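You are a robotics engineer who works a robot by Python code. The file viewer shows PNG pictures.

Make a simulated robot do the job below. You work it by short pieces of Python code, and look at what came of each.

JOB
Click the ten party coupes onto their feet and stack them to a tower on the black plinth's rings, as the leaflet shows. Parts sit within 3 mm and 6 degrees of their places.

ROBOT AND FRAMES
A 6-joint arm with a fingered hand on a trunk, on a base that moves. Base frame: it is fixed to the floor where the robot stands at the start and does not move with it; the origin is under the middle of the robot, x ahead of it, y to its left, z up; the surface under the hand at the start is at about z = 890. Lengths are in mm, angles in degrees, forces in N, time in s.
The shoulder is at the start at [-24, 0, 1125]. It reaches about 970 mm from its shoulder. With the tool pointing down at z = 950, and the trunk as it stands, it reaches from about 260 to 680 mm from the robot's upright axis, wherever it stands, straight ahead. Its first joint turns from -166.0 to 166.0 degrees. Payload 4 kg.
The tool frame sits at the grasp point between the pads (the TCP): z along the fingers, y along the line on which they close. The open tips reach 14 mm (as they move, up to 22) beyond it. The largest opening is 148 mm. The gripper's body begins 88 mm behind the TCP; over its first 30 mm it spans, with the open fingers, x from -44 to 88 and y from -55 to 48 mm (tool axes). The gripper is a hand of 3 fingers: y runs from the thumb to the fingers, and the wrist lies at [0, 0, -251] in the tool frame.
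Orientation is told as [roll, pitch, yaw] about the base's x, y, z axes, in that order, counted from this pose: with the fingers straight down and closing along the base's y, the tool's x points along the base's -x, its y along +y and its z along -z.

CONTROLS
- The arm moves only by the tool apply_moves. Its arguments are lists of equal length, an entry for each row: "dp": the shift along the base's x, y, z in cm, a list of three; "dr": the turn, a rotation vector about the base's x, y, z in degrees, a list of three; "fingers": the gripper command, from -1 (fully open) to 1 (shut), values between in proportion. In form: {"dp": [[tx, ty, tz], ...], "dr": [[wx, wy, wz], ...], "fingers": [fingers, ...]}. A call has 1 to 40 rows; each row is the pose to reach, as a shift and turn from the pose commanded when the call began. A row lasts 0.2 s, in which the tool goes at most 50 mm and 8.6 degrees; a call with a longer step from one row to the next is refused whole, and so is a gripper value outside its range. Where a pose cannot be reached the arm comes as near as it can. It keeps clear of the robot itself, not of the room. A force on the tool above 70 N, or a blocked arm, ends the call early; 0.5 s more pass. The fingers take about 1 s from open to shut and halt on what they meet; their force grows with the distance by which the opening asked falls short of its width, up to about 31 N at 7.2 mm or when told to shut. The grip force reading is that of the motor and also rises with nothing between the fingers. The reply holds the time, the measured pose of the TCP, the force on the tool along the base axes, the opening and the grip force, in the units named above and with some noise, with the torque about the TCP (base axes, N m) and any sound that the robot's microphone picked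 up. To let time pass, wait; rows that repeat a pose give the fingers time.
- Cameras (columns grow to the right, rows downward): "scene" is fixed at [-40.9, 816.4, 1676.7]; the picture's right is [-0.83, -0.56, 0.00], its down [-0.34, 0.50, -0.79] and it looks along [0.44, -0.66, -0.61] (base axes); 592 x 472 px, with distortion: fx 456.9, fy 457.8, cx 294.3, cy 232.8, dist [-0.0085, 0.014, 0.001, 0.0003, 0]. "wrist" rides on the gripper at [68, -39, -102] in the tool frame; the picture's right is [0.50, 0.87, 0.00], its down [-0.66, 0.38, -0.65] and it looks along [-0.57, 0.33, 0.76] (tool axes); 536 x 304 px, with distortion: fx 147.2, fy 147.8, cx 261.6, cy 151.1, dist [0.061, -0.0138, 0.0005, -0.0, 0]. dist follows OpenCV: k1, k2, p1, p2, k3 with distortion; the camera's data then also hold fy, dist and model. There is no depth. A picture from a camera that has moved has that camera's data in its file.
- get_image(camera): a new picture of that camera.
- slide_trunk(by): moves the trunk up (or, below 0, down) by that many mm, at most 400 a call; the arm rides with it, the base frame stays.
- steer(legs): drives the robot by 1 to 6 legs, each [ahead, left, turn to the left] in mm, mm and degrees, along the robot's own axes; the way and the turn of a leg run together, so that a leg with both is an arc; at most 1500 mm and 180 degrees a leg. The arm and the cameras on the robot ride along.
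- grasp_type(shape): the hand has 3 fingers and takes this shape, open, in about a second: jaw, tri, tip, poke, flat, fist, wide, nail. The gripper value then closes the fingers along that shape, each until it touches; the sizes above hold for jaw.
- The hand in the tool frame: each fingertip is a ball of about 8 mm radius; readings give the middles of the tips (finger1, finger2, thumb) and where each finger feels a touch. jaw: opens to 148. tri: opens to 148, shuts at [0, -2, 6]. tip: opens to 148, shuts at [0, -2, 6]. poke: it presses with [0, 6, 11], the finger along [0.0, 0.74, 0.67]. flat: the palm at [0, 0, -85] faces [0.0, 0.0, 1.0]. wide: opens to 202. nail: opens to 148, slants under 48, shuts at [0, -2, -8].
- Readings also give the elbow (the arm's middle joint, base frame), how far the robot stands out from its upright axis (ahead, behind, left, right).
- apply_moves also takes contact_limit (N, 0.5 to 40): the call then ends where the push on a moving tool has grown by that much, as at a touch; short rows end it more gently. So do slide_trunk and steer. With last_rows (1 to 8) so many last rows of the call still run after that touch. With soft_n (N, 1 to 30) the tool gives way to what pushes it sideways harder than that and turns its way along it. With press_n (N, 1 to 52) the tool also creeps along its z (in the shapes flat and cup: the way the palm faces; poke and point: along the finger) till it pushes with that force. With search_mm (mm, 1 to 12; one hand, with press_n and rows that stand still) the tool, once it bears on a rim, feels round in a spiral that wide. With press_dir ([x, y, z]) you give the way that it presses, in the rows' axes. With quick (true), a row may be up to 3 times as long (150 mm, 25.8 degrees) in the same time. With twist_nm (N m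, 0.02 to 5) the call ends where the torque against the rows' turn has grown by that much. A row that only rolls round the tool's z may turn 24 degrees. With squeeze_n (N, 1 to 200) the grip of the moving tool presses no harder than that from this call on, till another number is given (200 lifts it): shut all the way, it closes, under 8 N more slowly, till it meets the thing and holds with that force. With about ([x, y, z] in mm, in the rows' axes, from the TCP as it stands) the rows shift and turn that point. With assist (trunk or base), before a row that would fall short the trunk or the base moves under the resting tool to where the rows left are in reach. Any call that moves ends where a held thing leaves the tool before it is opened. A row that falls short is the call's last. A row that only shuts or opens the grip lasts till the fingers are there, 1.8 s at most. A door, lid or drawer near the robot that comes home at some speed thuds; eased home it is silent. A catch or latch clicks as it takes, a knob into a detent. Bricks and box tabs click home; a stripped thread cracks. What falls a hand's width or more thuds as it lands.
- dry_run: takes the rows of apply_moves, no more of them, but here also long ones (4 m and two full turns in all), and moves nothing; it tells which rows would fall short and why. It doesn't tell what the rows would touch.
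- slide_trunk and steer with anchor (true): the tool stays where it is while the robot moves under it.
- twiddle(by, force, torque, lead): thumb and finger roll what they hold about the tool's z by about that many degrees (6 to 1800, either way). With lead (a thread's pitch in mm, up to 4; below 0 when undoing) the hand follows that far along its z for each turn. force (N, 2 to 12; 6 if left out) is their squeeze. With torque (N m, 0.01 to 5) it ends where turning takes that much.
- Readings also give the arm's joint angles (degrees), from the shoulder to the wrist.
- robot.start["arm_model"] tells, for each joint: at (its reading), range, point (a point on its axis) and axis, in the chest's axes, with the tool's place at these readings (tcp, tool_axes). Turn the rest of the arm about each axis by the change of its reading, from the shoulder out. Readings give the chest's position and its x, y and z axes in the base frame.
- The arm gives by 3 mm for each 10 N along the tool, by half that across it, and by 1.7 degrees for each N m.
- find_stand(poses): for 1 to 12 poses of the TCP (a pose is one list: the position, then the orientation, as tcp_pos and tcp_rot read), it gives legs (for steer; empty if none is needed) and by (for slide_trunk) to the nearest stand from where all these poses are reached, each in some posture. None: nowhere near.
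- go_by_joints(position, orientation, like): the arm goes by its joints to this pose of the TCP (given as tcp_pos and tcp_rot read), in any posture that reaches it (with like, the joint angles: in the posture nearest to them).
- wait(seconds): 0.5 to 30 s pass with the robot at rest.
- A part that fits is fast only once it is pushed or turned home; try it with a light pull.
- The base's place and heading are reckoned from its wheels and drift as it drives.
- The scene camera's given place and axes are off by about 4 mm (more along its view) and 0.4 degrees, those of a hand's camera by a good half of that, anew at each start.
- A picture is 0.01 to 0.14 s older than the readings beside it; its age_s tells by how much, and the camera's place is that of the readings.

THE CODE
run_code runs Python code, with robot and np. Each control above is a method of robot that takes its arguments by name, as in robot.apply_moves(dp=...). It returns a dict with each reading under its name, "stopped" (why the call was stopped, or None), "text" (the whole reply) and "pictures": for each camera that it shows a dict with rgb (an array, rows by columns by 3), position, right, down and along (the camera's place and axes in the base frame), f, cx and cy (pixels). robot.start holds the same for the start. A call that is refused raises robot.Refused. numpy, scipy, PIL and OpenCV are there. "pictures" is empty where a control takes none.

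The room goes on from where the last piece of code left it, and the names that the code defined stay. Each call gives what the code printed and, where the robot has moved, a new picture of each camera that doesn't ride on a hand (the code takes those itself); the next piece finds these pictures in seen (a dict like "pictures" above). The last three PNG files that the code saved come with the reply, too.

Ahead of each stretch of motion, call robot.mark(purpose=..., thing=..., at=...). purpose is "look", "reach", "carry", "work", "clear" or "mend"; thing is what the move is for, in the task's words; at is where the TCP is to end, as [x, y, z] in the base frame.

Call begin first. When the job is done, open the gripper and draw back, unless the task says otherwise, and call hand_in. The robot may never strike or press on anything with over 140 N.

Request:
begin()

```text
The code runs in /workdir/runs/start0.
time_s: 0.0
tcp_pos: [275.3, -211.3, 1227.7]
tcp_rot: [0.1, 0.0, 0.0]
contact_force: [0.2, -0.2, -0.9]
wrist_torque: [0.01, 0.0, -0.03]
grip_width: 147.7
gripper_force: 0.0
shape: jaw
fingertips: [[70.4, 41.0, 6.1], [-71.4, 41.2, 6.2], [0.1, -81.2, 5.8]]
joint angles: [40.3, -9.0, 0.0, 103.1, 5.0, 80.2, -130.9]
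elbow: [9.2, 13.9, 1499.7]
trunk travel left (down, up): [-275.0, 42.0]
robot x, y, heading: [-1.7, 0.4, 0.1]
stands out: [356.0, 278.0, 351.0, 302.0]
chest position: [-53.9, -0.5, 1129.3]
chest axes: [[0.9912, 0.0, -0.1322], [0.0, 1.0, 0.0], [0.1322, 0.0, 0.9912]]
at 0 s; pictures: scene
```

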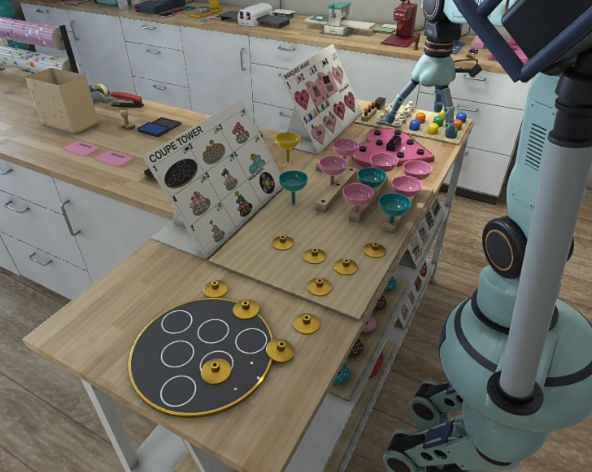

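```python
import cv2, json
from PIL import Image
print(robot.start.keys())
print(robot.start['text'])
print(robot.start['arm_model'])
s=robot.get_image(camera='scene')
print(s.keys())
ps=s['pictures']['scene']
print({k:v for k,v in ps.items() if k!='rgb'})
w=robot.get_image(camera='wrist')
pw=w['pictures']['wrist']
print({k:v for k,v in pw.items() if k!='rgb'})
def save(img,name,scale=1,box=None):
    if box is not None:
        img=img[box[1]:box[3],box[0]:box[2]]
    im=cv2.resize(np.ascontiguousarray(img),None,fx=scale,fy=scale,interpolation=cv2.INTER_CUBIC)
    Image.fromarray(im).save(name)
save(ps['rgb'],'s.png',2.5)
save(ps['rgb'],'leaf.png',7,(135,90,290,265))
save(pw['rgb'],'w.png',3)
```

```text
dict_keys(['stopped', 'text', 'time_s', 'tcp_pos', 'tcp_rot', 'contact_force', 'wrist_torque', 'grip_width', 'gripper_force', 'shape', 'fingertips', 'joint angles', 'elbow', 'trunk travel left (down, up)', 'robot x, y, heading', 'stands out', 'chest position', 'chest axes', 'pictures', 'arm_model'])
time_s: 0.0
tcp_pos: [275.3, -211.3, 1227.7]
tcp_rot: [0.1, 0.0, 0.0]
contact_force: [0.2, -0.2, -0.9]
wrist_torque: [0.01, 0.0, -0.03]
grip_width: 147.7
gripper_force: 0.0
shape: jaw
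fingertips: [[70.4, 41.0, 6.1], [-71.4, 41.2, 6.2], [0.1, -81.2, 5.8]]
joint angles: [40.3, -9.0, 0.0, 103.1, 5.0, 80.2, -130.9]
elbow: [9.2, 13.9, 1499.7]
trunk travel left (down, up): [-275.0, 42.0]
robot x, y, heading: [-1.7, 0.4, 0.1]
stands out: [356.0, 278.0, 351.0, 302.0]
chest position: [-53.9, -0.5, 1129.3]
chest axes: [[0.9912, 0.0, -0.1322], [0.0, 1.0, 0.0], [0.1322, 0.0, 0.9912]]
{'at': [40.29, -9.03, 0.0, 103.09, 4.99, 80.15, -130.9], 'range': [[-164.0, 164.0], [-84.0, 118.0], [0.0, 0.0], [2.0, 147.0], [-164.0, 164.0], [-115.0, 115.0], [-172.0, 172.0]], 'point': [[30.0, 0.0, -167.5], [30.0, 0.0, 0.0], [16.6, 11.4, 110.9], [13.8, 13.7, 375.7], [100.0, -59.4, 405.8], [278.8, -210.9, 389.2], [288.1, -211.0, 319.8]], 'axis': [[0.0, 0.0, -1.0], [0.6467, 0.7628, 0.0], [0.0, 0.0, 0.0], [0.6467, 0.7628, 0.0], [0.7609, -0.645, -0.0708], [0.6489, 0.7559, 0.0867], [0.1325, 0.0, -0.9912]], 'slides': [False, False, False, False, False, False, False], 'tcp': [312.0, -211.0, 140.7], 'tool_axes': [[-0.9912, 0.0, -0.1325], [0.0, 1.0, 0.0], [0.1325, 0.0, -0.9912]]}
dict_keys(['stopped', 'text', 'taken', 'pictures'])
{'position': array([ -40.9,  816.4, 1676.7]), 'right': array([-0.828 , -0.5607,  0.    ]), 'down': array([-0.3415,  0.5044, -0.7931]), 'along': array([ 0.4447, -0.6567, -0.6091]), 'f': 456.9, 'cx': 294.3, 'cy': 232.8, 'fy': 457.8, 'dist': array([-0.0085,  0.014 ,  0.001 ,  0.0003,  0.    ]), 'model': 'radial', 'age_s': 0.112}
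{'position': array([ 206. , -250.8, 1328.9]), 'right': array([-0.5001,  0.8659, -0.0012]), 'down': array([0.6547, 0.3791, 0.654 ]), 'along': array([ 0.5668,  0.3263, -0.7565]), 'f': 147.2, 'cx': 261.6, 'cy': 151.1, 'fy': 147.8, 'dist': array([ 0.061 , -0.0138,  0.0005, -0.    ,  0.    ]), 'model': 'radial', 'age_s': 0.043}
at 0 s; pictures: s.png, leaf.png, w.png
```

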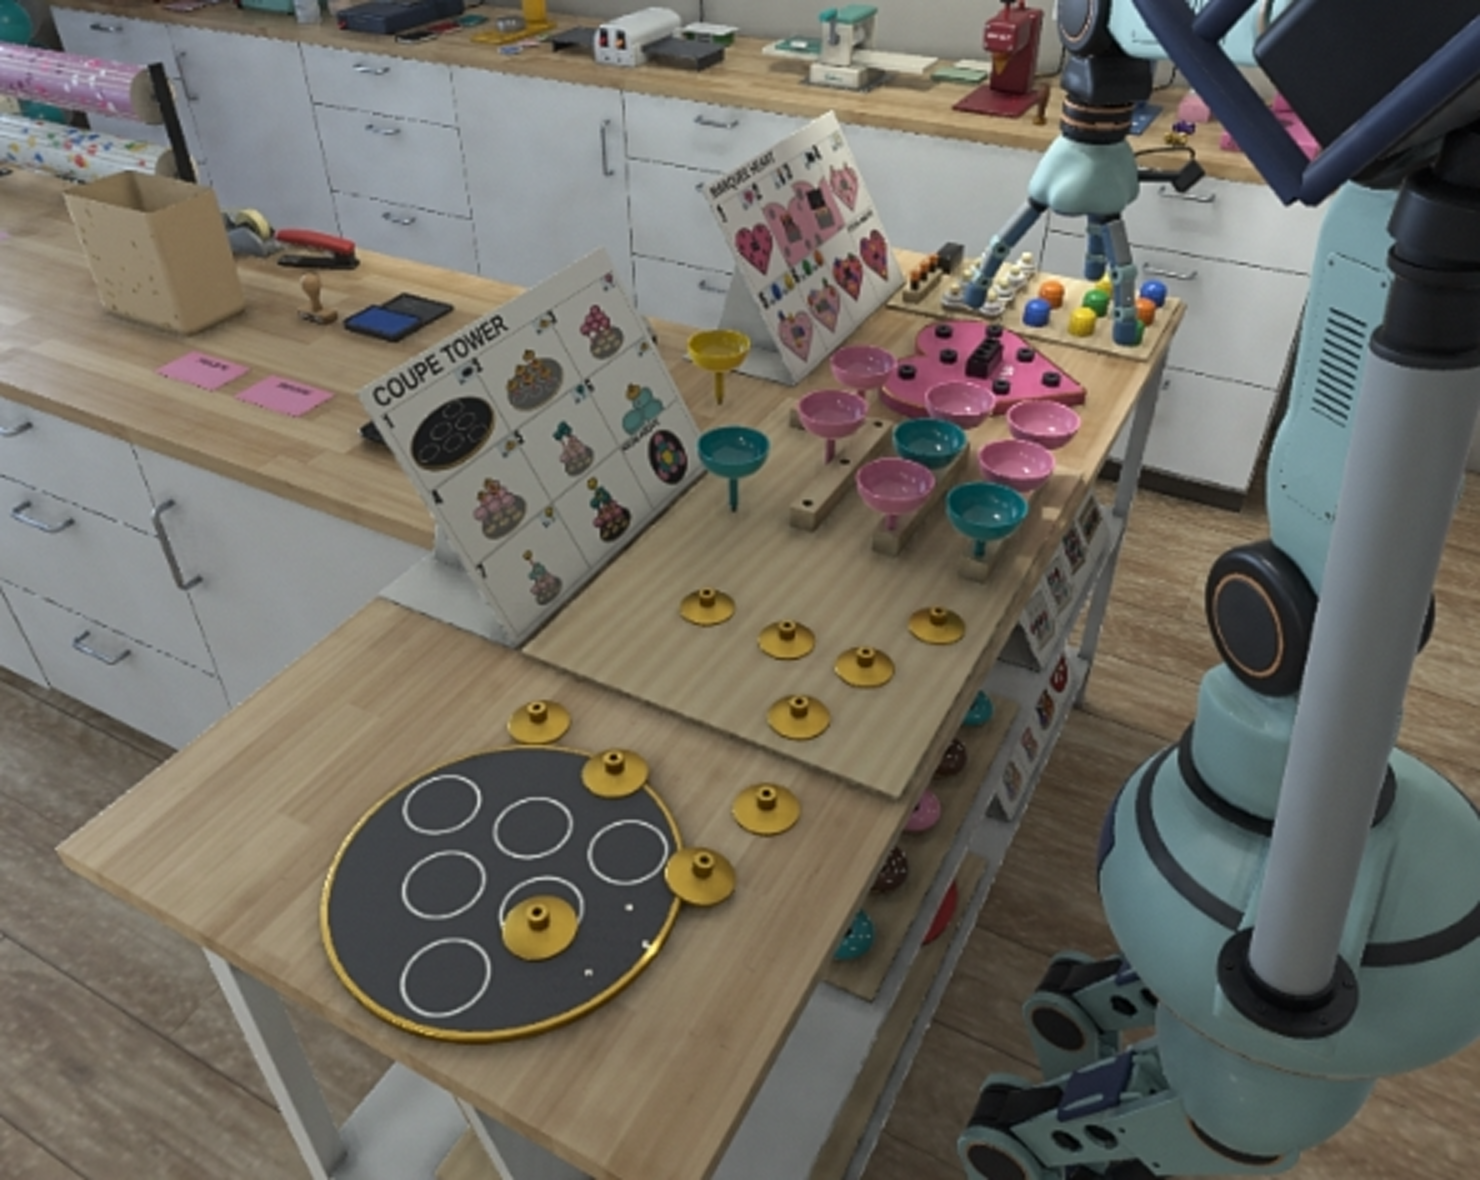

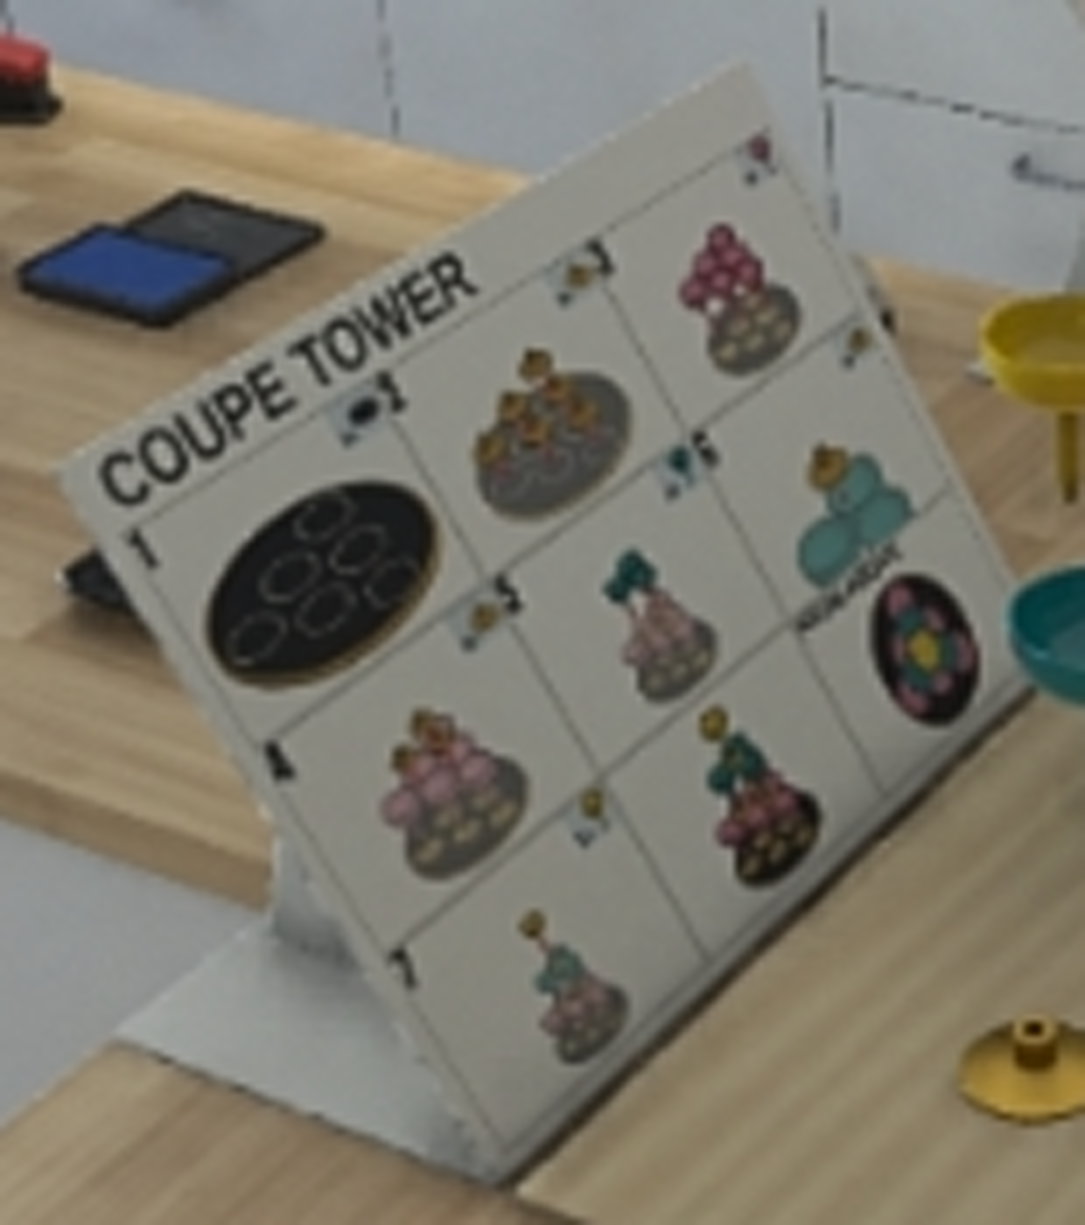

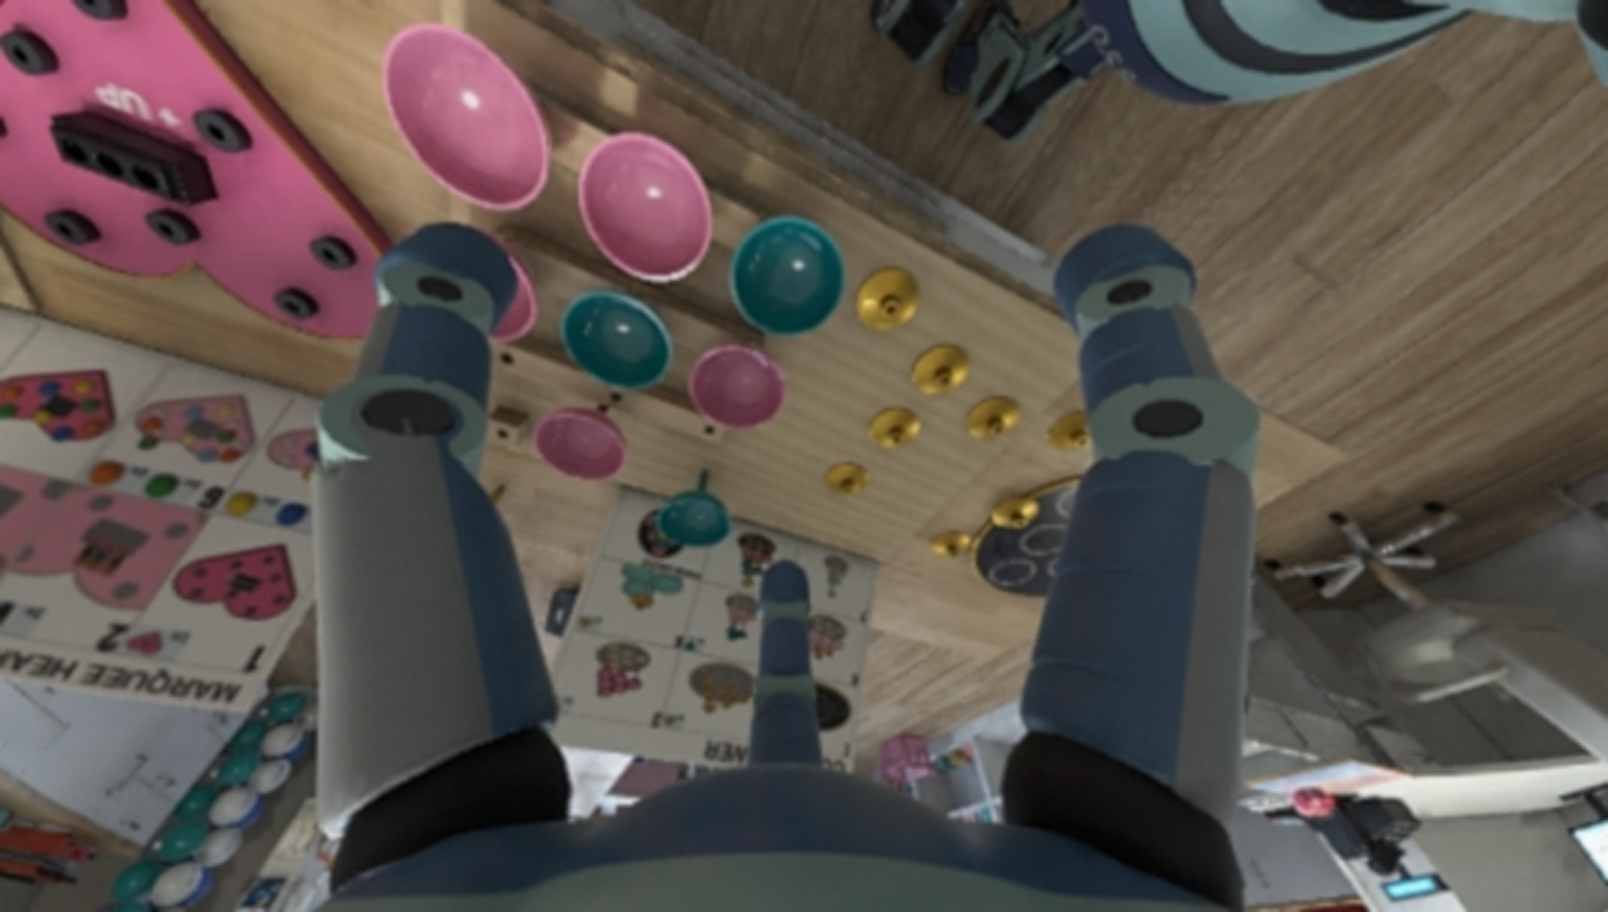

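```python
def grab(cam,n=6):
    ims=[];P=None
    for i in range(n):
        P=robot.get_image(camera=cam)['pictures'][cam]
        ims.append(P['rgb'].astype(np.float32))
    P=dict(P); P['rgbf']=np.mean(ims,0); P['rgb']=np.clip(P['rgbf']+.5,0,255).astype(np.uint8)
    P['std']=np.std(ims,0).mean()
    return P
S0=grab('scene',12); W0=grab('wrist',12)
print(S0['std'],W0['std'],W0['position'])
def KD(P):
    return np.array([[P['f'],0,P['cx']],[0,P['fy'],P['cy']],[0,0,1.]]),np.array(P['dist'],float)
def Rc(P):
    R=np.array([P['right'],P['down'],P['along']],float)
    u,_,vt=np.linalg.svd(R); return u@vt
def ray(P,uv):
    K,D=KD(P); uv=np.array(uv,float).reshape(-1,1,2)
    n=cv2.undistortPointsIter(uv,K,D,None,None,(cv2.TERM_CRITERIA_COUNT|cv2.TERM_CRITERIA_EPS,100,1e-9)).reshape(-1,2)
    d=np.c_[n,np.ones(len(n))]@Rc(P)
    return d/np.linalg.norm(d,axis=1)[:,None]
def proj(P,X):
    X=np.array(X,float).reshape(-1,3)
    c=(X-P['position'])@Rc(P).T
    x=c[:,0]/c[:,2];y=c[:,1]/c[:,2]
    k1,k2,p1,p2,k3=P['dist']; r2=x*x+y*y
    f=1+k1*r2+k2*r2**2+k3*r2**3
    xd=x*f+2*p1*x*y+p2*(r2+2*x*x); yd=y*f+p1*(r2+2*y*y)+2*p2*x*y
    return np.c_[P['f']*xd+P['cx'],P['fy']*yd+P['cy']]
def onz(P,uv,z):
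    d=ray(P,uv); t=(z-P['position'][2])/d[:,2]
    return P['position']+d*t[:,None]
def tri(obs):
    A=np.zeros((3,3));b=np.zeros(3)
    for P,uv in obs:
        d=ray(P,uv)[0];M=np.eye(3)-np.outer(d,d);A+=M;b+=M@P['position']
    X=np.linalg.solve(A,b)
    return X,[np.round(proj(P,X)[0]-np.array(uv),1) for P,uv in obs]
save(S0['rgb'],'a.png',8,(265,120,445,240))
save(S0['rgb'],'b.png',5,(115,220,400,425))
save(W0['rgb'],'c.png',6,(110,0,380,210))
```

```text
0.7164584 3.2791812 [ 206.  -250.8 1328.9]
at 0 s; pictures: a.png, b.png, c.png
```

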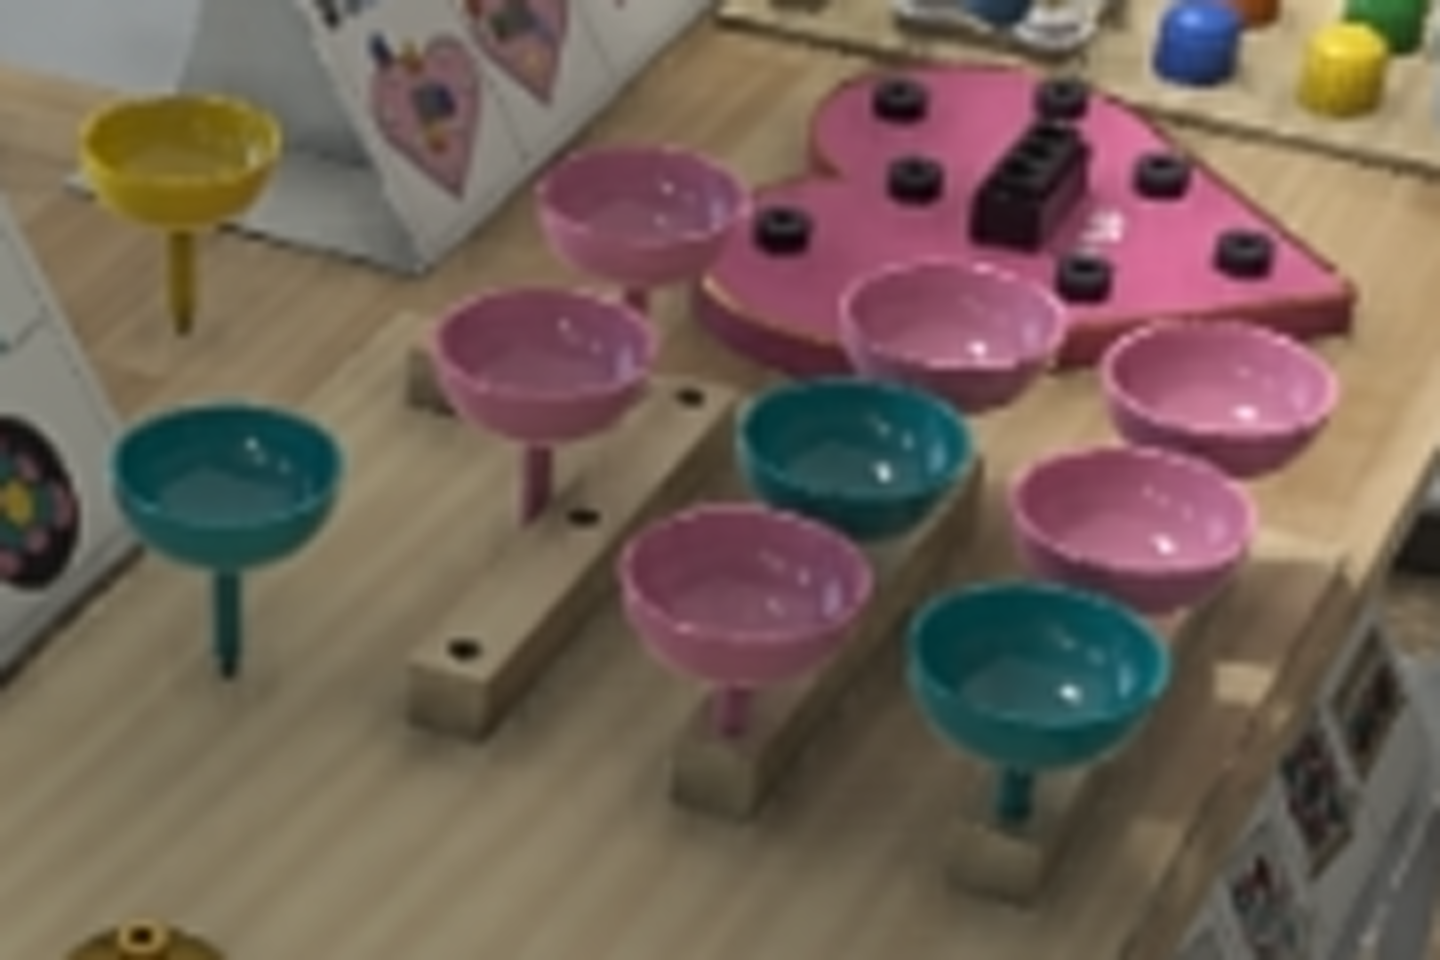

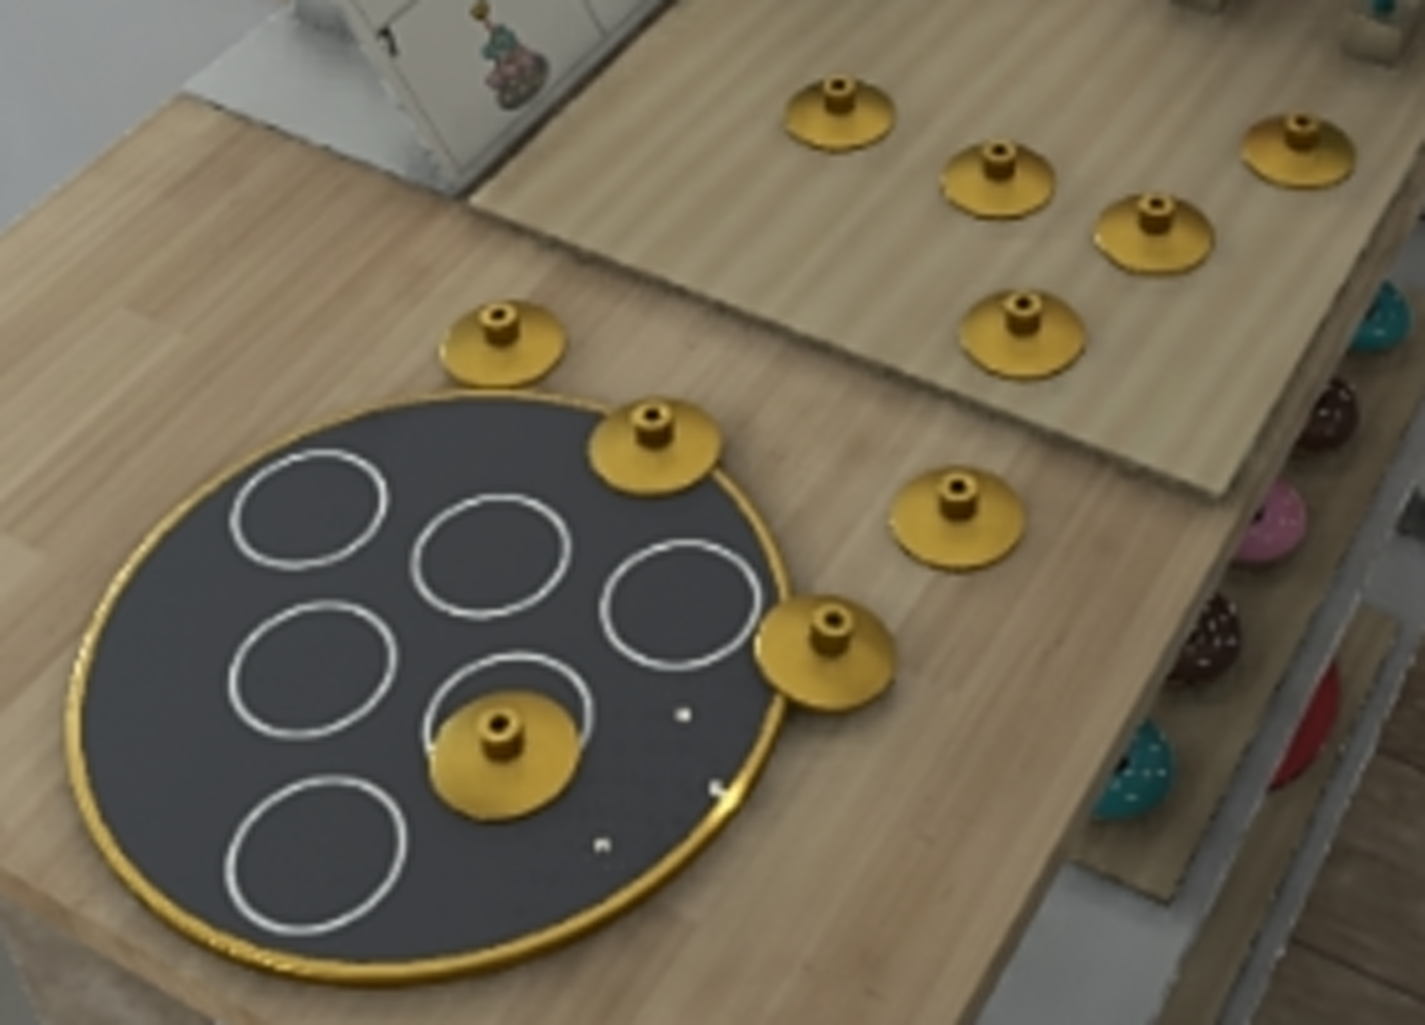

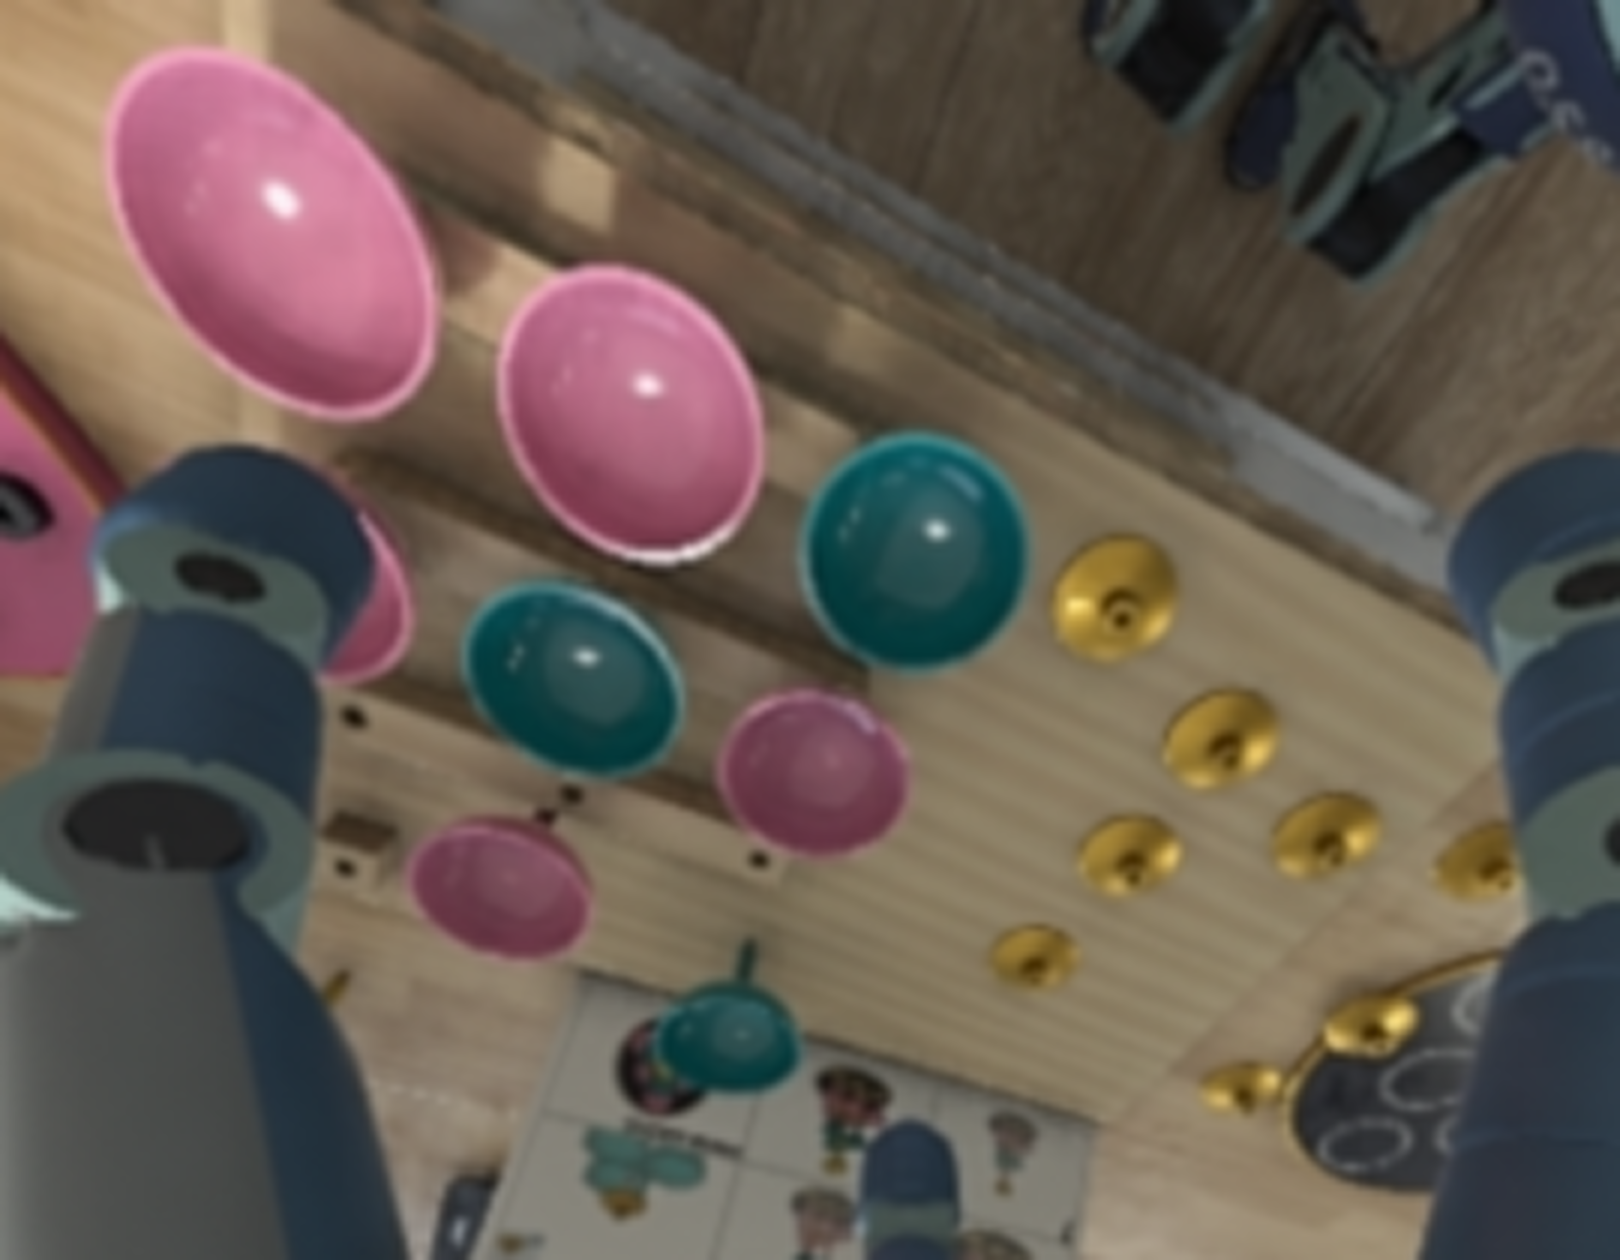

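```python
def A(x,y): return (265+(x+.5)/8-.5,120+(y+.5)/8-.5)
def B(x,y): return (115+(x+.5)/5-.5,220+(y+.5)/5-.5)
def C(x,y): return (110+(x+.5)/6-.5,0+(y+.5)/6-.5)
pairs={'f_a':(B(1302,120),C(1122,616)),'f_b':(B(1156,204),C(1227,757)),'f_c':(B(999,150),C(1134,873)),'f_d':(B(838,84),C(1037,973)),'f_e':(B(1023,300),C(1333,855)),
'f_f':(B(958,487),C(1500,877)),'f_g':(B(652,414),C(1378,1040)),'f_h':(B(497,315),C(1247,1103)),
'hole1':(A(463,650),C(759,859)),'hole2':(A(583,517),C(571,795)),'hole3':(A(690,397),C(353,716)),
'tealtip':(A(228,678),C(750,940)),'yeltip':(A(183,335),C(345,972)),
'teal_l':(A(227,465),C(728,1045)),'pink_l':(A(545,340),C(500,893)),'pink_m':(A(746,572),C(814,773)),'teal_m':(A(855,435),C(573,680)),'teal_r':(A(1038,655),C(915,552)),'pink_r2':(A(1134,510),C(630,417)),'pink_r3':(A(1219,380),C(275,245)),
'matcorner':(B(470,203),C(1118,1118)),'ring':(B(309,510),C(1364,1143))}
for k,(a,b) in pairs.items():
    X,e=tri([(S0,a),(W0,b)]);print(k,X.round(1),e)
# leaflet rectification
def Lf(x,y): return (135+(x+.5)/7-.5,90+(y+.5)/7-.5)
src=np.float32([Lf(55,470),Lf(745,60),Lf(1045,670),Lf(505,1180)])
dst=np.float32([[20,20],[1420,20],[1420,1220],[20,1220]])
H=cv2.getPerspectiveTransform(src,dst)
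Image.fromarray(cv2.warpPerspective(S0['rgb'],H,(1440,1240),flags=cv2.INTER_LANCZOS4)).save('a.png')
```

```text
f_a [306.8 -79.4 920.3] [array([0.7, 0.4]), array([-0.3,  0.7])]
f_b [340.   19.3 916.8] [array([0.5, 0.4]), array([-0.2,  0.5])]
f_c [427.5  28.  916.4] [array([0.7, 0.7]), array([-0.3,  0.7])]
f_d [528.6  28.8 914.4] [array([1. , 1.2]), array([-0.4,  1. ])]
f_e [358.6 117.3 917.2] [array([0.5, 0.4]), array([-0.2,  0.4])]
f_f [325.8 225.4 905.2] [array([0.5, 0.4]), array([-0.2,  0.3])]
f_g [461.5 273.  912.4] [array([0.7, 0.7]), array([-0.2,  0.5])]
f_h [570.2 258.2 903.3] [array([0.8, 1. ]), array([-0.3,  0.6])]
hole1 [ 524.8 -171.1  922.6] [array([0.5, 0.6]), array([-0.3,  0.6])]
hole2 [ 534.4 -276.7  923.7] [array([0.4, 0.5]), array([-0.3,  0.6])]
hole3 [ 543.9 -383.   923.3] [array([0.6, 0.7]), array([-0.5,  0.9])]
tealtip [ 612.5 -143.2  893.3] [array([0.3, 0.4]), array([-0.2,  0.3])]
yeltip [ 792.5 -372.   881.4] [array([0.2, 0.5]), array([-0.3,  0.4])]
teal_l [ 612.5 -143.6  985.8] [array([0.4, 0.7]), array([-0.3,  0.7])]
pink_l [ 560.5 -286.7  987.5] [array([0.6, 1. ]), array([-0.6,  1.1])]
pink_m [ 417.4 -181.9  988.6] [array([0.9, 0.8]), array([-0.5,  1.2])]
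teal_m [ 427.5 -287.4  989.1] [array([0.9, 0.9]), array([-0.6,  1.4])]
teal_r [ 310.7 -190.9  989.6] [array([1.1, 0.6]), array([-0.5,  1.5])]
pink_r2 [ 321.2 -296.4  990. ] [array([1. , 0.5]), array([-0.4,  1.6])]
pink_r3 [ 331.3 -400.3  991.4] [array([0.9, 0.5]), array([-0.1,  2. ])]
matcorner [646.9 195.9 892.8] [array([0.7, 1. ]), array([-0.2,  0.6])]
ring [568.2 390.2 890.9] [array([0.2, 0.2]), array([-0.1,  0.1])]
at 0 s; pictures: a.png
```

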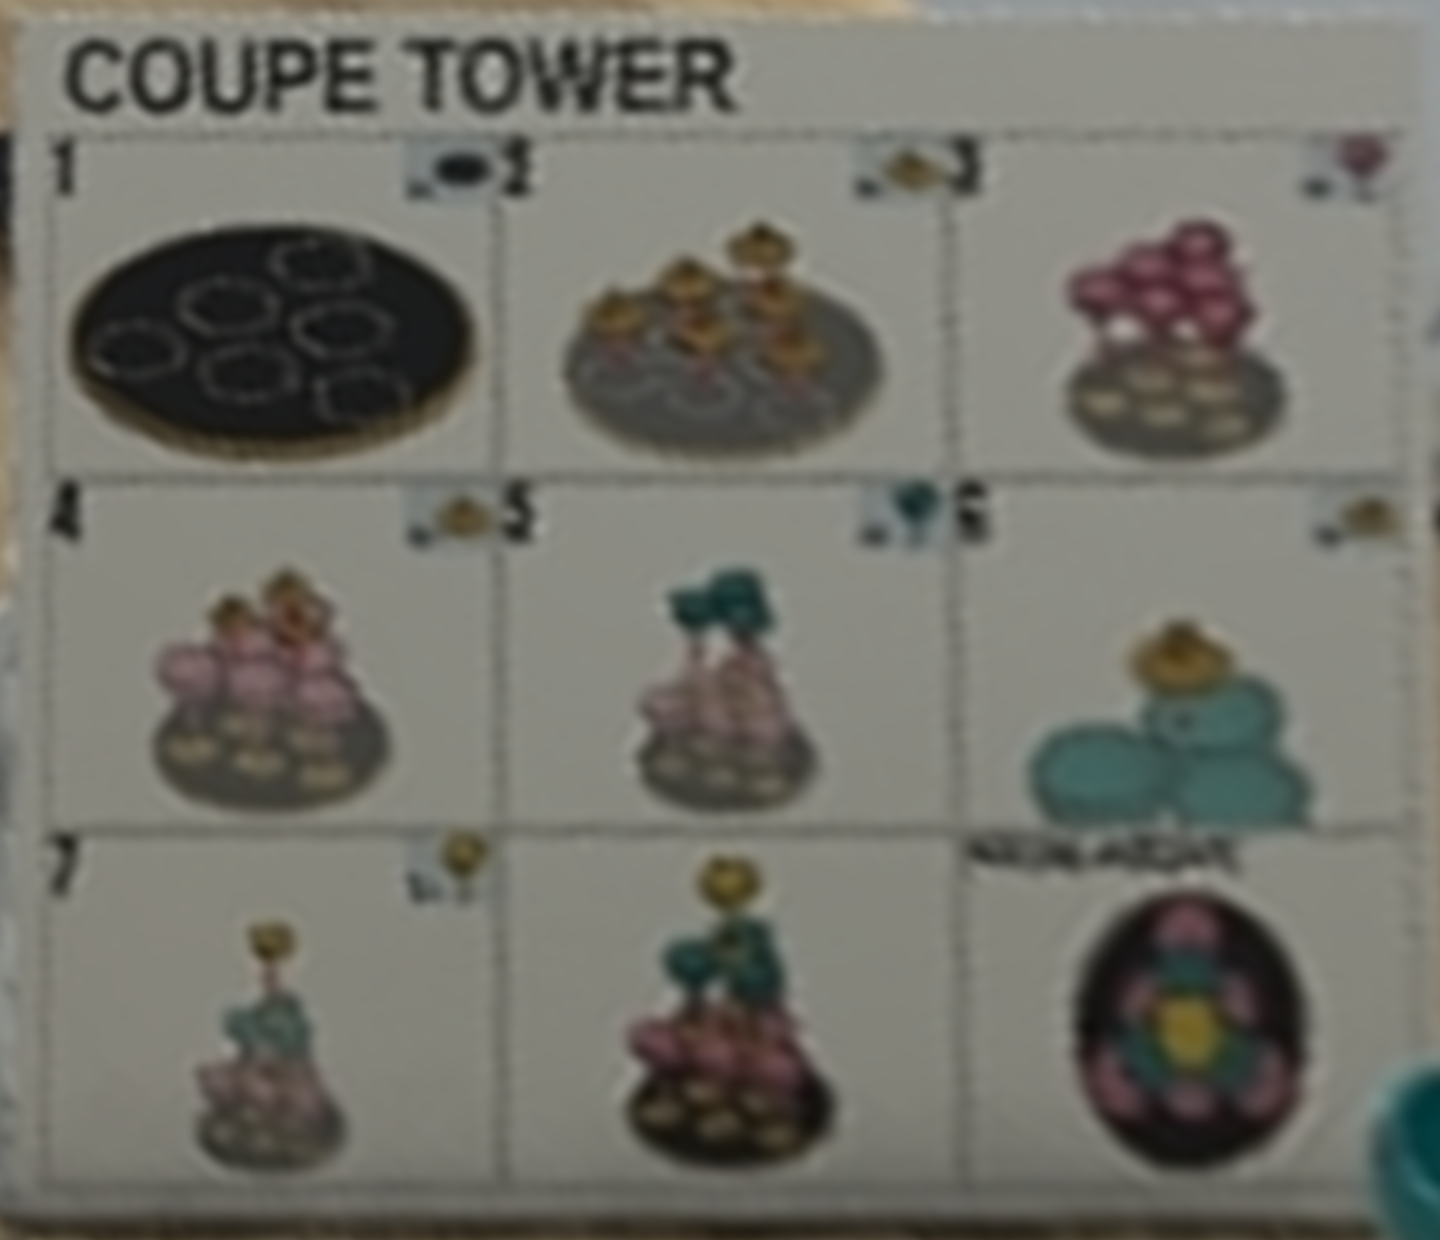

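```python
from scipy.optimize import least_squares
from scipy.ndimage import map_coordinates
def samp(img,uv):
    uv=np.asarray(uv)
    if img.ndim==2: return map_coordinates(img,[uv[...,1],uv[...,0]],order=3,mode='nearest')
    return np.stack([map_coordinates(img[...,c],[uv[...,1],uv[...,0]],order=3,mode='nearest') for c in range(3)],-1)
def ortho(P,x0,x1,y0,y1,z,s=2):
    # top view: up=+x, left=+y
    xs=np.arange(x1,x0,-1/s);ys=np.arange(y1,y0,-1/s)
    XX,YY=np.meshgrid(xs,ys,indexing='ij')
    uv=proj(P,np.c_[XX.ravel(),YY.ravel(),np.full(XX.size,z)]).reshape(XX.shape+(2,)).astype(np.float32)
    return cv2.remap(P['rgb'],uv[...,0],uv[...,1],cv2.INTER_CUBIC)
def circ(c,r,n=72,a=None):
    a=np.linspace(0,2*np.pi,n,endpoint=False) if a is None else a
    return np.c_[c[0]+r*np.cos(a),c[1]+r*np.sin(a),np.full(len(a),c[2])]
def fitring(P,c,r,z,w=5,it=3):
    g=P['rgbf'].min(2)
    c=np.array(c[:2],float)
    for _ in range(it):
        a=np.linspace(0,2*np.pi,90,endpoint=False);rs=np.arange(-w,w+.01,.25)
        X=np.stack([circ([*c,z],r+d,a=a) for d in rs],1)
        v=samp(g,proj(P,X.reshape(-1,3))).reshape(len(a),len(rs))
        i=v.argmax(1);ok=(i>2)&(i<len(rs)-3)&(v.max(1)-np.maximum(v[:,0],v[:,-1])>25)
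        pts=X[np.arange(len(a)),i][ok,:2]
        f=least_squares(lambda p:np.hypot(*(pts-p[:2]).T)-p[2],[*c,r],loss='soft_l1',f_scale=.3)
        c=f.x[:2];r=f.x[2]
    return c,r,ok.sum(),np.std(f.fun)
rg=[B(309,510),B(491,556),B(681,604),B(312,668),B(508,722),B(316,855)]
for z in (895,900):
    R0=[]
    for u in rg:
        c,r,n,sd=fitring(S0,onz(S0,u,z)[0],36,z);R0.append(c);print(z,c.round(1),round(r,1),n,round(sd,2))
    R0=np.array(R0)
    print([round(np.linalg.norm(R0[i]-R0[j]),1) for i,j in [(0,1),(1,2),(0,3),(1,3),(1,4),(2,4),(3,4),(3,5),(4,5)]])
Image.fromarray(ortho(S0,250,700,-150,620,898,2)).save('a.png')
Image.fromarray(ortho(S0,250,880,-520,-80,989,2)).save('b.png')
Image.fromarray(ortho(W0,250,880,-520,-80,989,2)).save('c.png')
```

```text
895 [566.9 391.1] 32.9 90 0.33
895 [481.2 365.3] 32.9 90 0.27
895 [395.4 339.5] 33.0 90 0.31
895 [501.7 452.8] 32.9 90 0.19
895 [415.9 427.2] 32.9 62 0.48
895 [436.5 514.5] 32.9 90 0.15
[np.float64(89.5), np.float64(89.6), np.float64(89.8), np.float64(89.9), np.float64(90.0), np.float64(90.0), np.float64(89.5), np.float64(89.8), np.float64(89.8)]
900 [563.  393.8] 32.7 90 0.32
900 [477.9 368.2] 32.7 90 0.26
900 [392.6 342.6] 32.8 90 0.31
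900 [498.2 455.1] 32.7 90 0.19
900 [413.  429.7] 32.7 62 0.47
900 [433.5 516.5] 32.7 90 0.15
[np.float64(88.9), np.float64(89.0), np.float64(89.2), np.float64(89.3), np.float64(89.4), np.float64(89.5), np.float64(89.0), np.float64(89.2), np.float64(89.2)]
at 0 s; pictures: a.png, b.png, c.png
```

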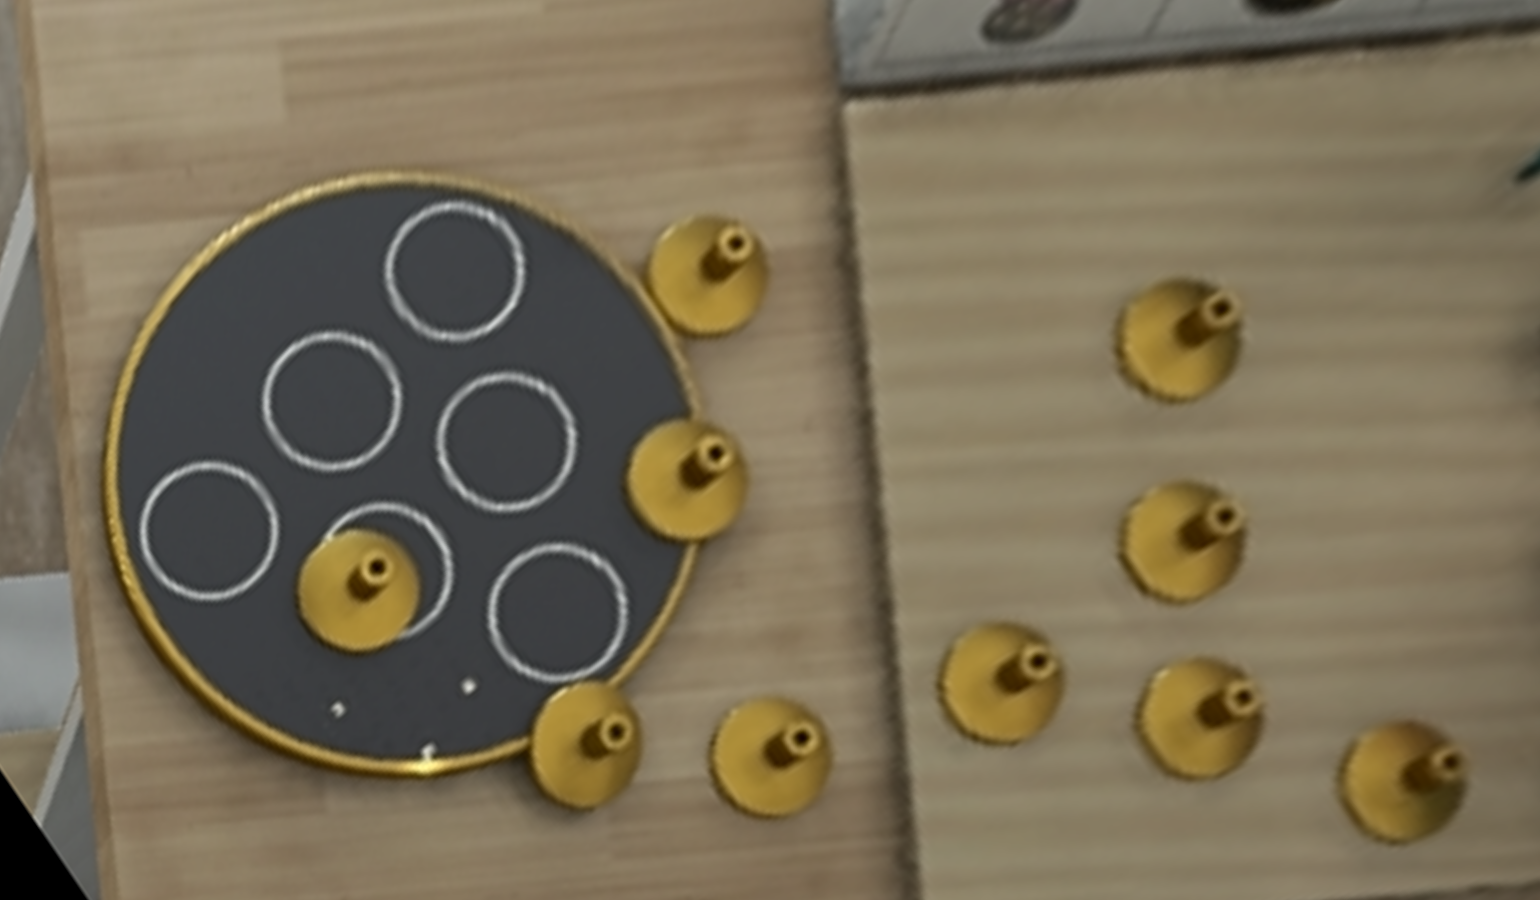

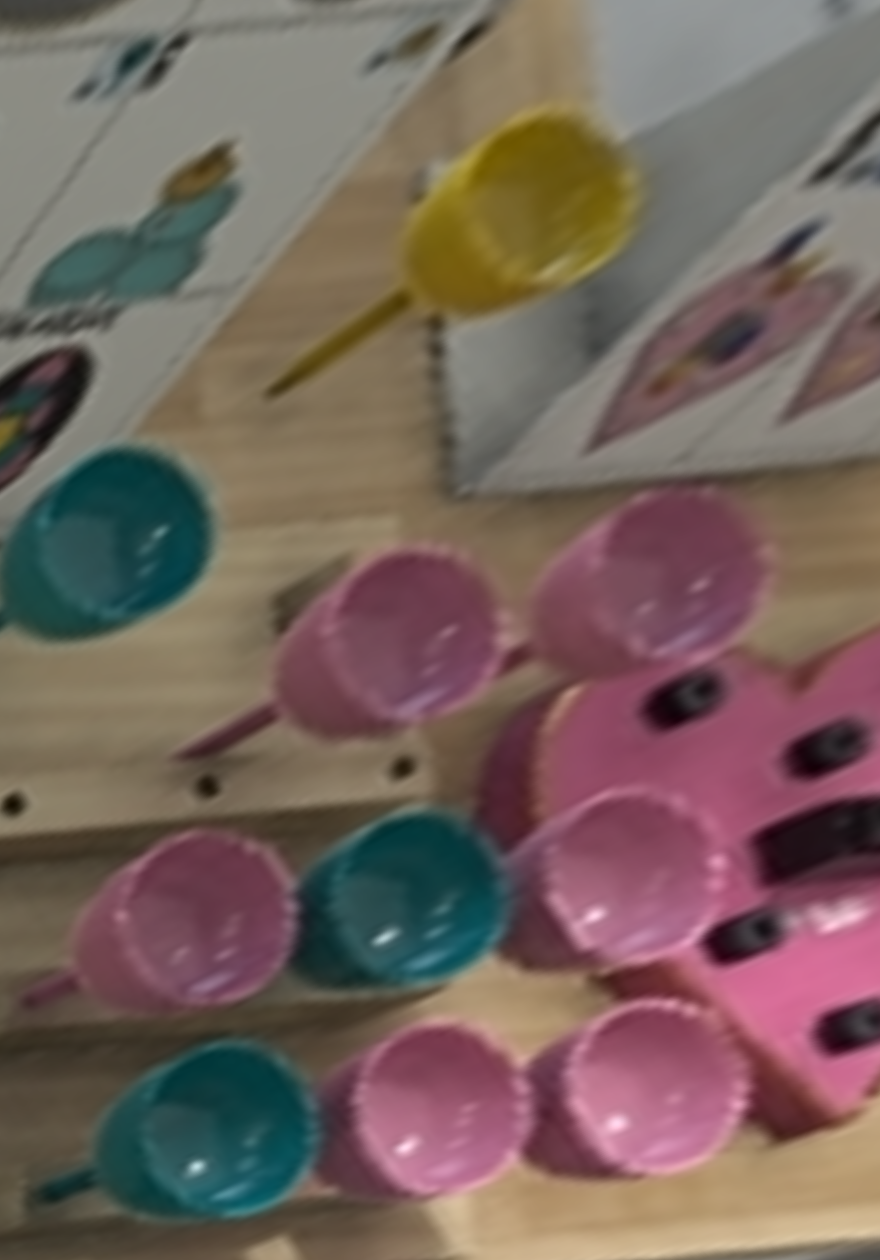

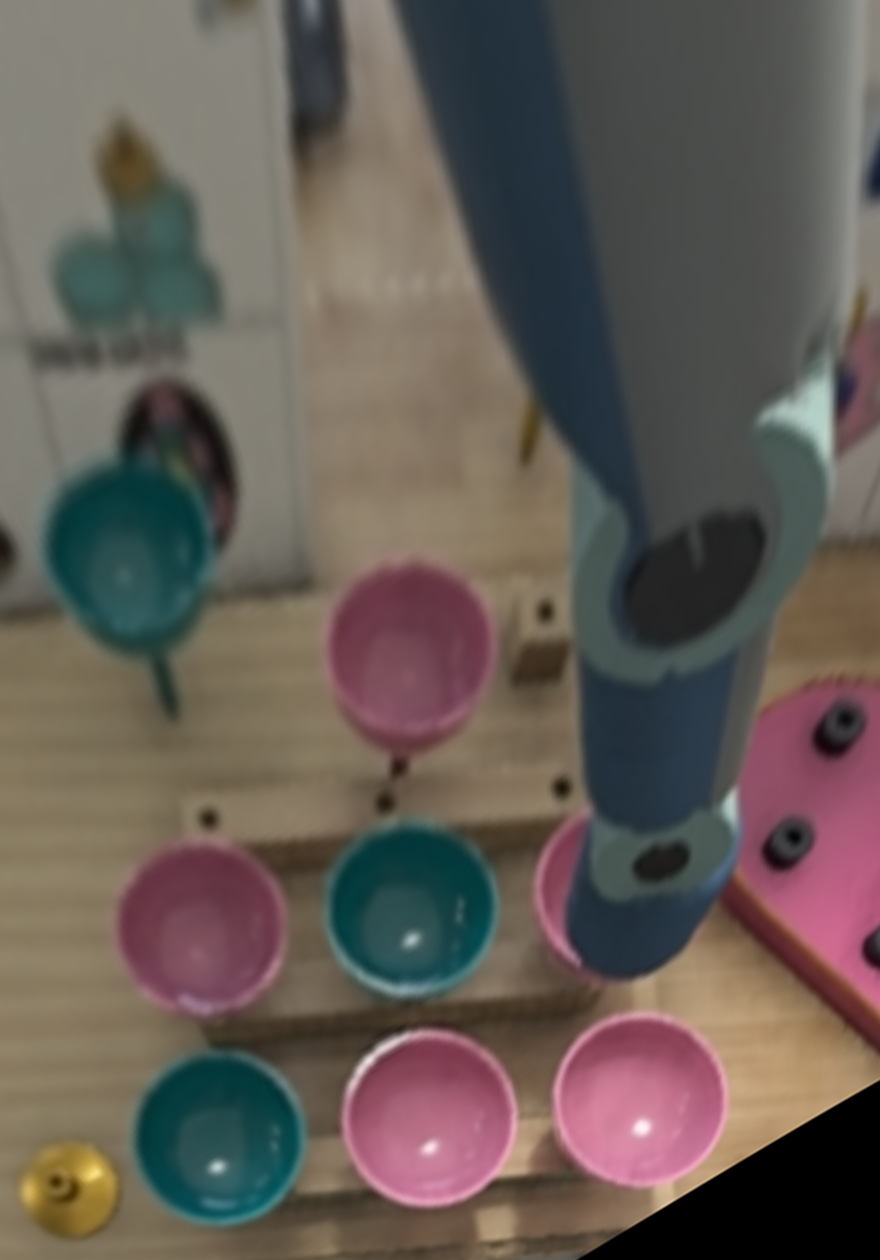

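```python
import time
print('pink far',onz(S0,A(645,197),980).round(1),onz(S0,A(645,197),988).round(1),'yel',onz(S0,A(181,143),978).round(1))
from scipy.spatial.transform import Rotation as Rot
tests={'rings':[[567,391,1000,0,0,0],[436,515,1000,0,0,0],[502,453,1000,0,0,0],[567,391,915,0,0,0],[436,515,915,0,0,0]],
'top':[[467,415,1230,0,0,0]],
'teal':[[517,403,1130,0,0,0],[451,465,1130,0,0,0]],
'yellow':[[792,-372,978,0,0,0],[792,-372,1080,0,0,0]],
'pinkfar':[[600,-420,980,0,0,0],[600,-420,1090,0,0,0]],
'most':[[600,-420,980,0,0,0],[567,391,1000,0,0,0],[436,515,1000,0,0,0],[567,391,915,0,0,0],[310,-190,990,0,0,0],[467,415,1230,0,0,0],[307,-79,915,0,0,0]]}
for k,v in tests.items():
    r=robot.find_stand(poses=v);print(k,r['text'])
p0=np.array(robot.start['tcp_pos'])
for t in ([567,391,1000],[567,391,915],[436,515,915],[467,415,1230],[600,-420,985],[792,-372,978]):
    r=robot.dry_run(dp=[((np.array(t)-p0)/10).tolist()],dr=[[0,0,0]],fingers=[-1]);print(t,r['text'])
save(S0['rgb'],'a.png',10,(375,20,495,150))
save(S0['rgb'],'b.png',4,(320,200,592,472))
```

```text
pink far [[ 599.4 -433.2  980. ]] [[ 592.1 -418.9  988. ]] yel [[ 791.8 -369.4  978. ]]
rings legs: [[75.0, 150.0, 0.0]]
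by: 0.0
top legs: [[75.0, 225.0, 0.0]]
by: 0.0
teal legs: [[75.0, 150.0, 0.0]]
by: 0.0
yellow legs: [[1200.0, -825.0, 0.0]]
by: -100.0
pinkfar legs: [[150.0, -150.0, 0.0]]
by: 0.0
most legs: None
by: None
[567, 391, 1000] every row is in reach
fingertips at the last pose, as now bent (base frame): [[494.0, 432.0, 994.0], [636.0, 432.0, 994.0], [565.0, 309.0, 994.0]]
[567, 391, 915] every row is in reach
fingertips at the last pose, as now bent (base frame): [[494.0, 432.0, 909.0], [636.0, 432.0, 909.0], [565.0, 309.0, 909.0]]
[436, 515, 915] every row is in reach
fingertips at the last pose, as now bent (base frame): [[363.0, 556.0, 909.0], [505.0, 556.0, 909.0], [434.0, 433.0, 909.0]]
[467, 415, 1230] would fall short: row 1 (row 1: the arm is stretched; short by 14.0 mm and 0.0 degrees; no clear posture reaches the last pose from here; it does with the base 100.0 mm ahead and 0.0 to the left; it does with the tool turned by [11.0, -11.0, 0.0] degrees about the base axes; with assist the robot looks for a place from which the rows are in reach)
fingertips at the last pose, as now bent (base frame): [[394.0, 456.0, 1224.0], [536.0, 456.0, 1224.0], [465.0, 333.0, 1224.0]]
[600, -420, 985] would fall short: row 1 (row 1: the arm is stretched; short by 46.0 mm and 0.0 degrees; no clear posture reaches the last pose from here; it does with the base 71.0 mm ahead and -71.0 to the left; it does with the tool turned by [0.0, -30.0, 0.0] degrees about the base axes; with assist the robot looks for a place from which the rows are in reach)
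fingertips at the last pose, as now bent (base frame): [[527.0, -379.0, 979.0], [669.0, -379.0, 979.0], [598.0, -502.0, 979.0]]
[792, -372, 978] would fall short: row 1 (row 1: the arm is stretched; short by 220.0 mm and 0.0 degrees; no clear posture reaches the last pose from here; it does with the base 300.0 mm ahead and 0.0 to the left; with assist the robot looks for a place from which the rows are in reach)
fingertips at the last pose, as now bent (base frame): [[719.0, -331.0, 972.0], [861.0, -331.0, 972.0], [790.0, -454.0, 972.0]]
at 0 s; pictures: scene, a.png, b.png
```

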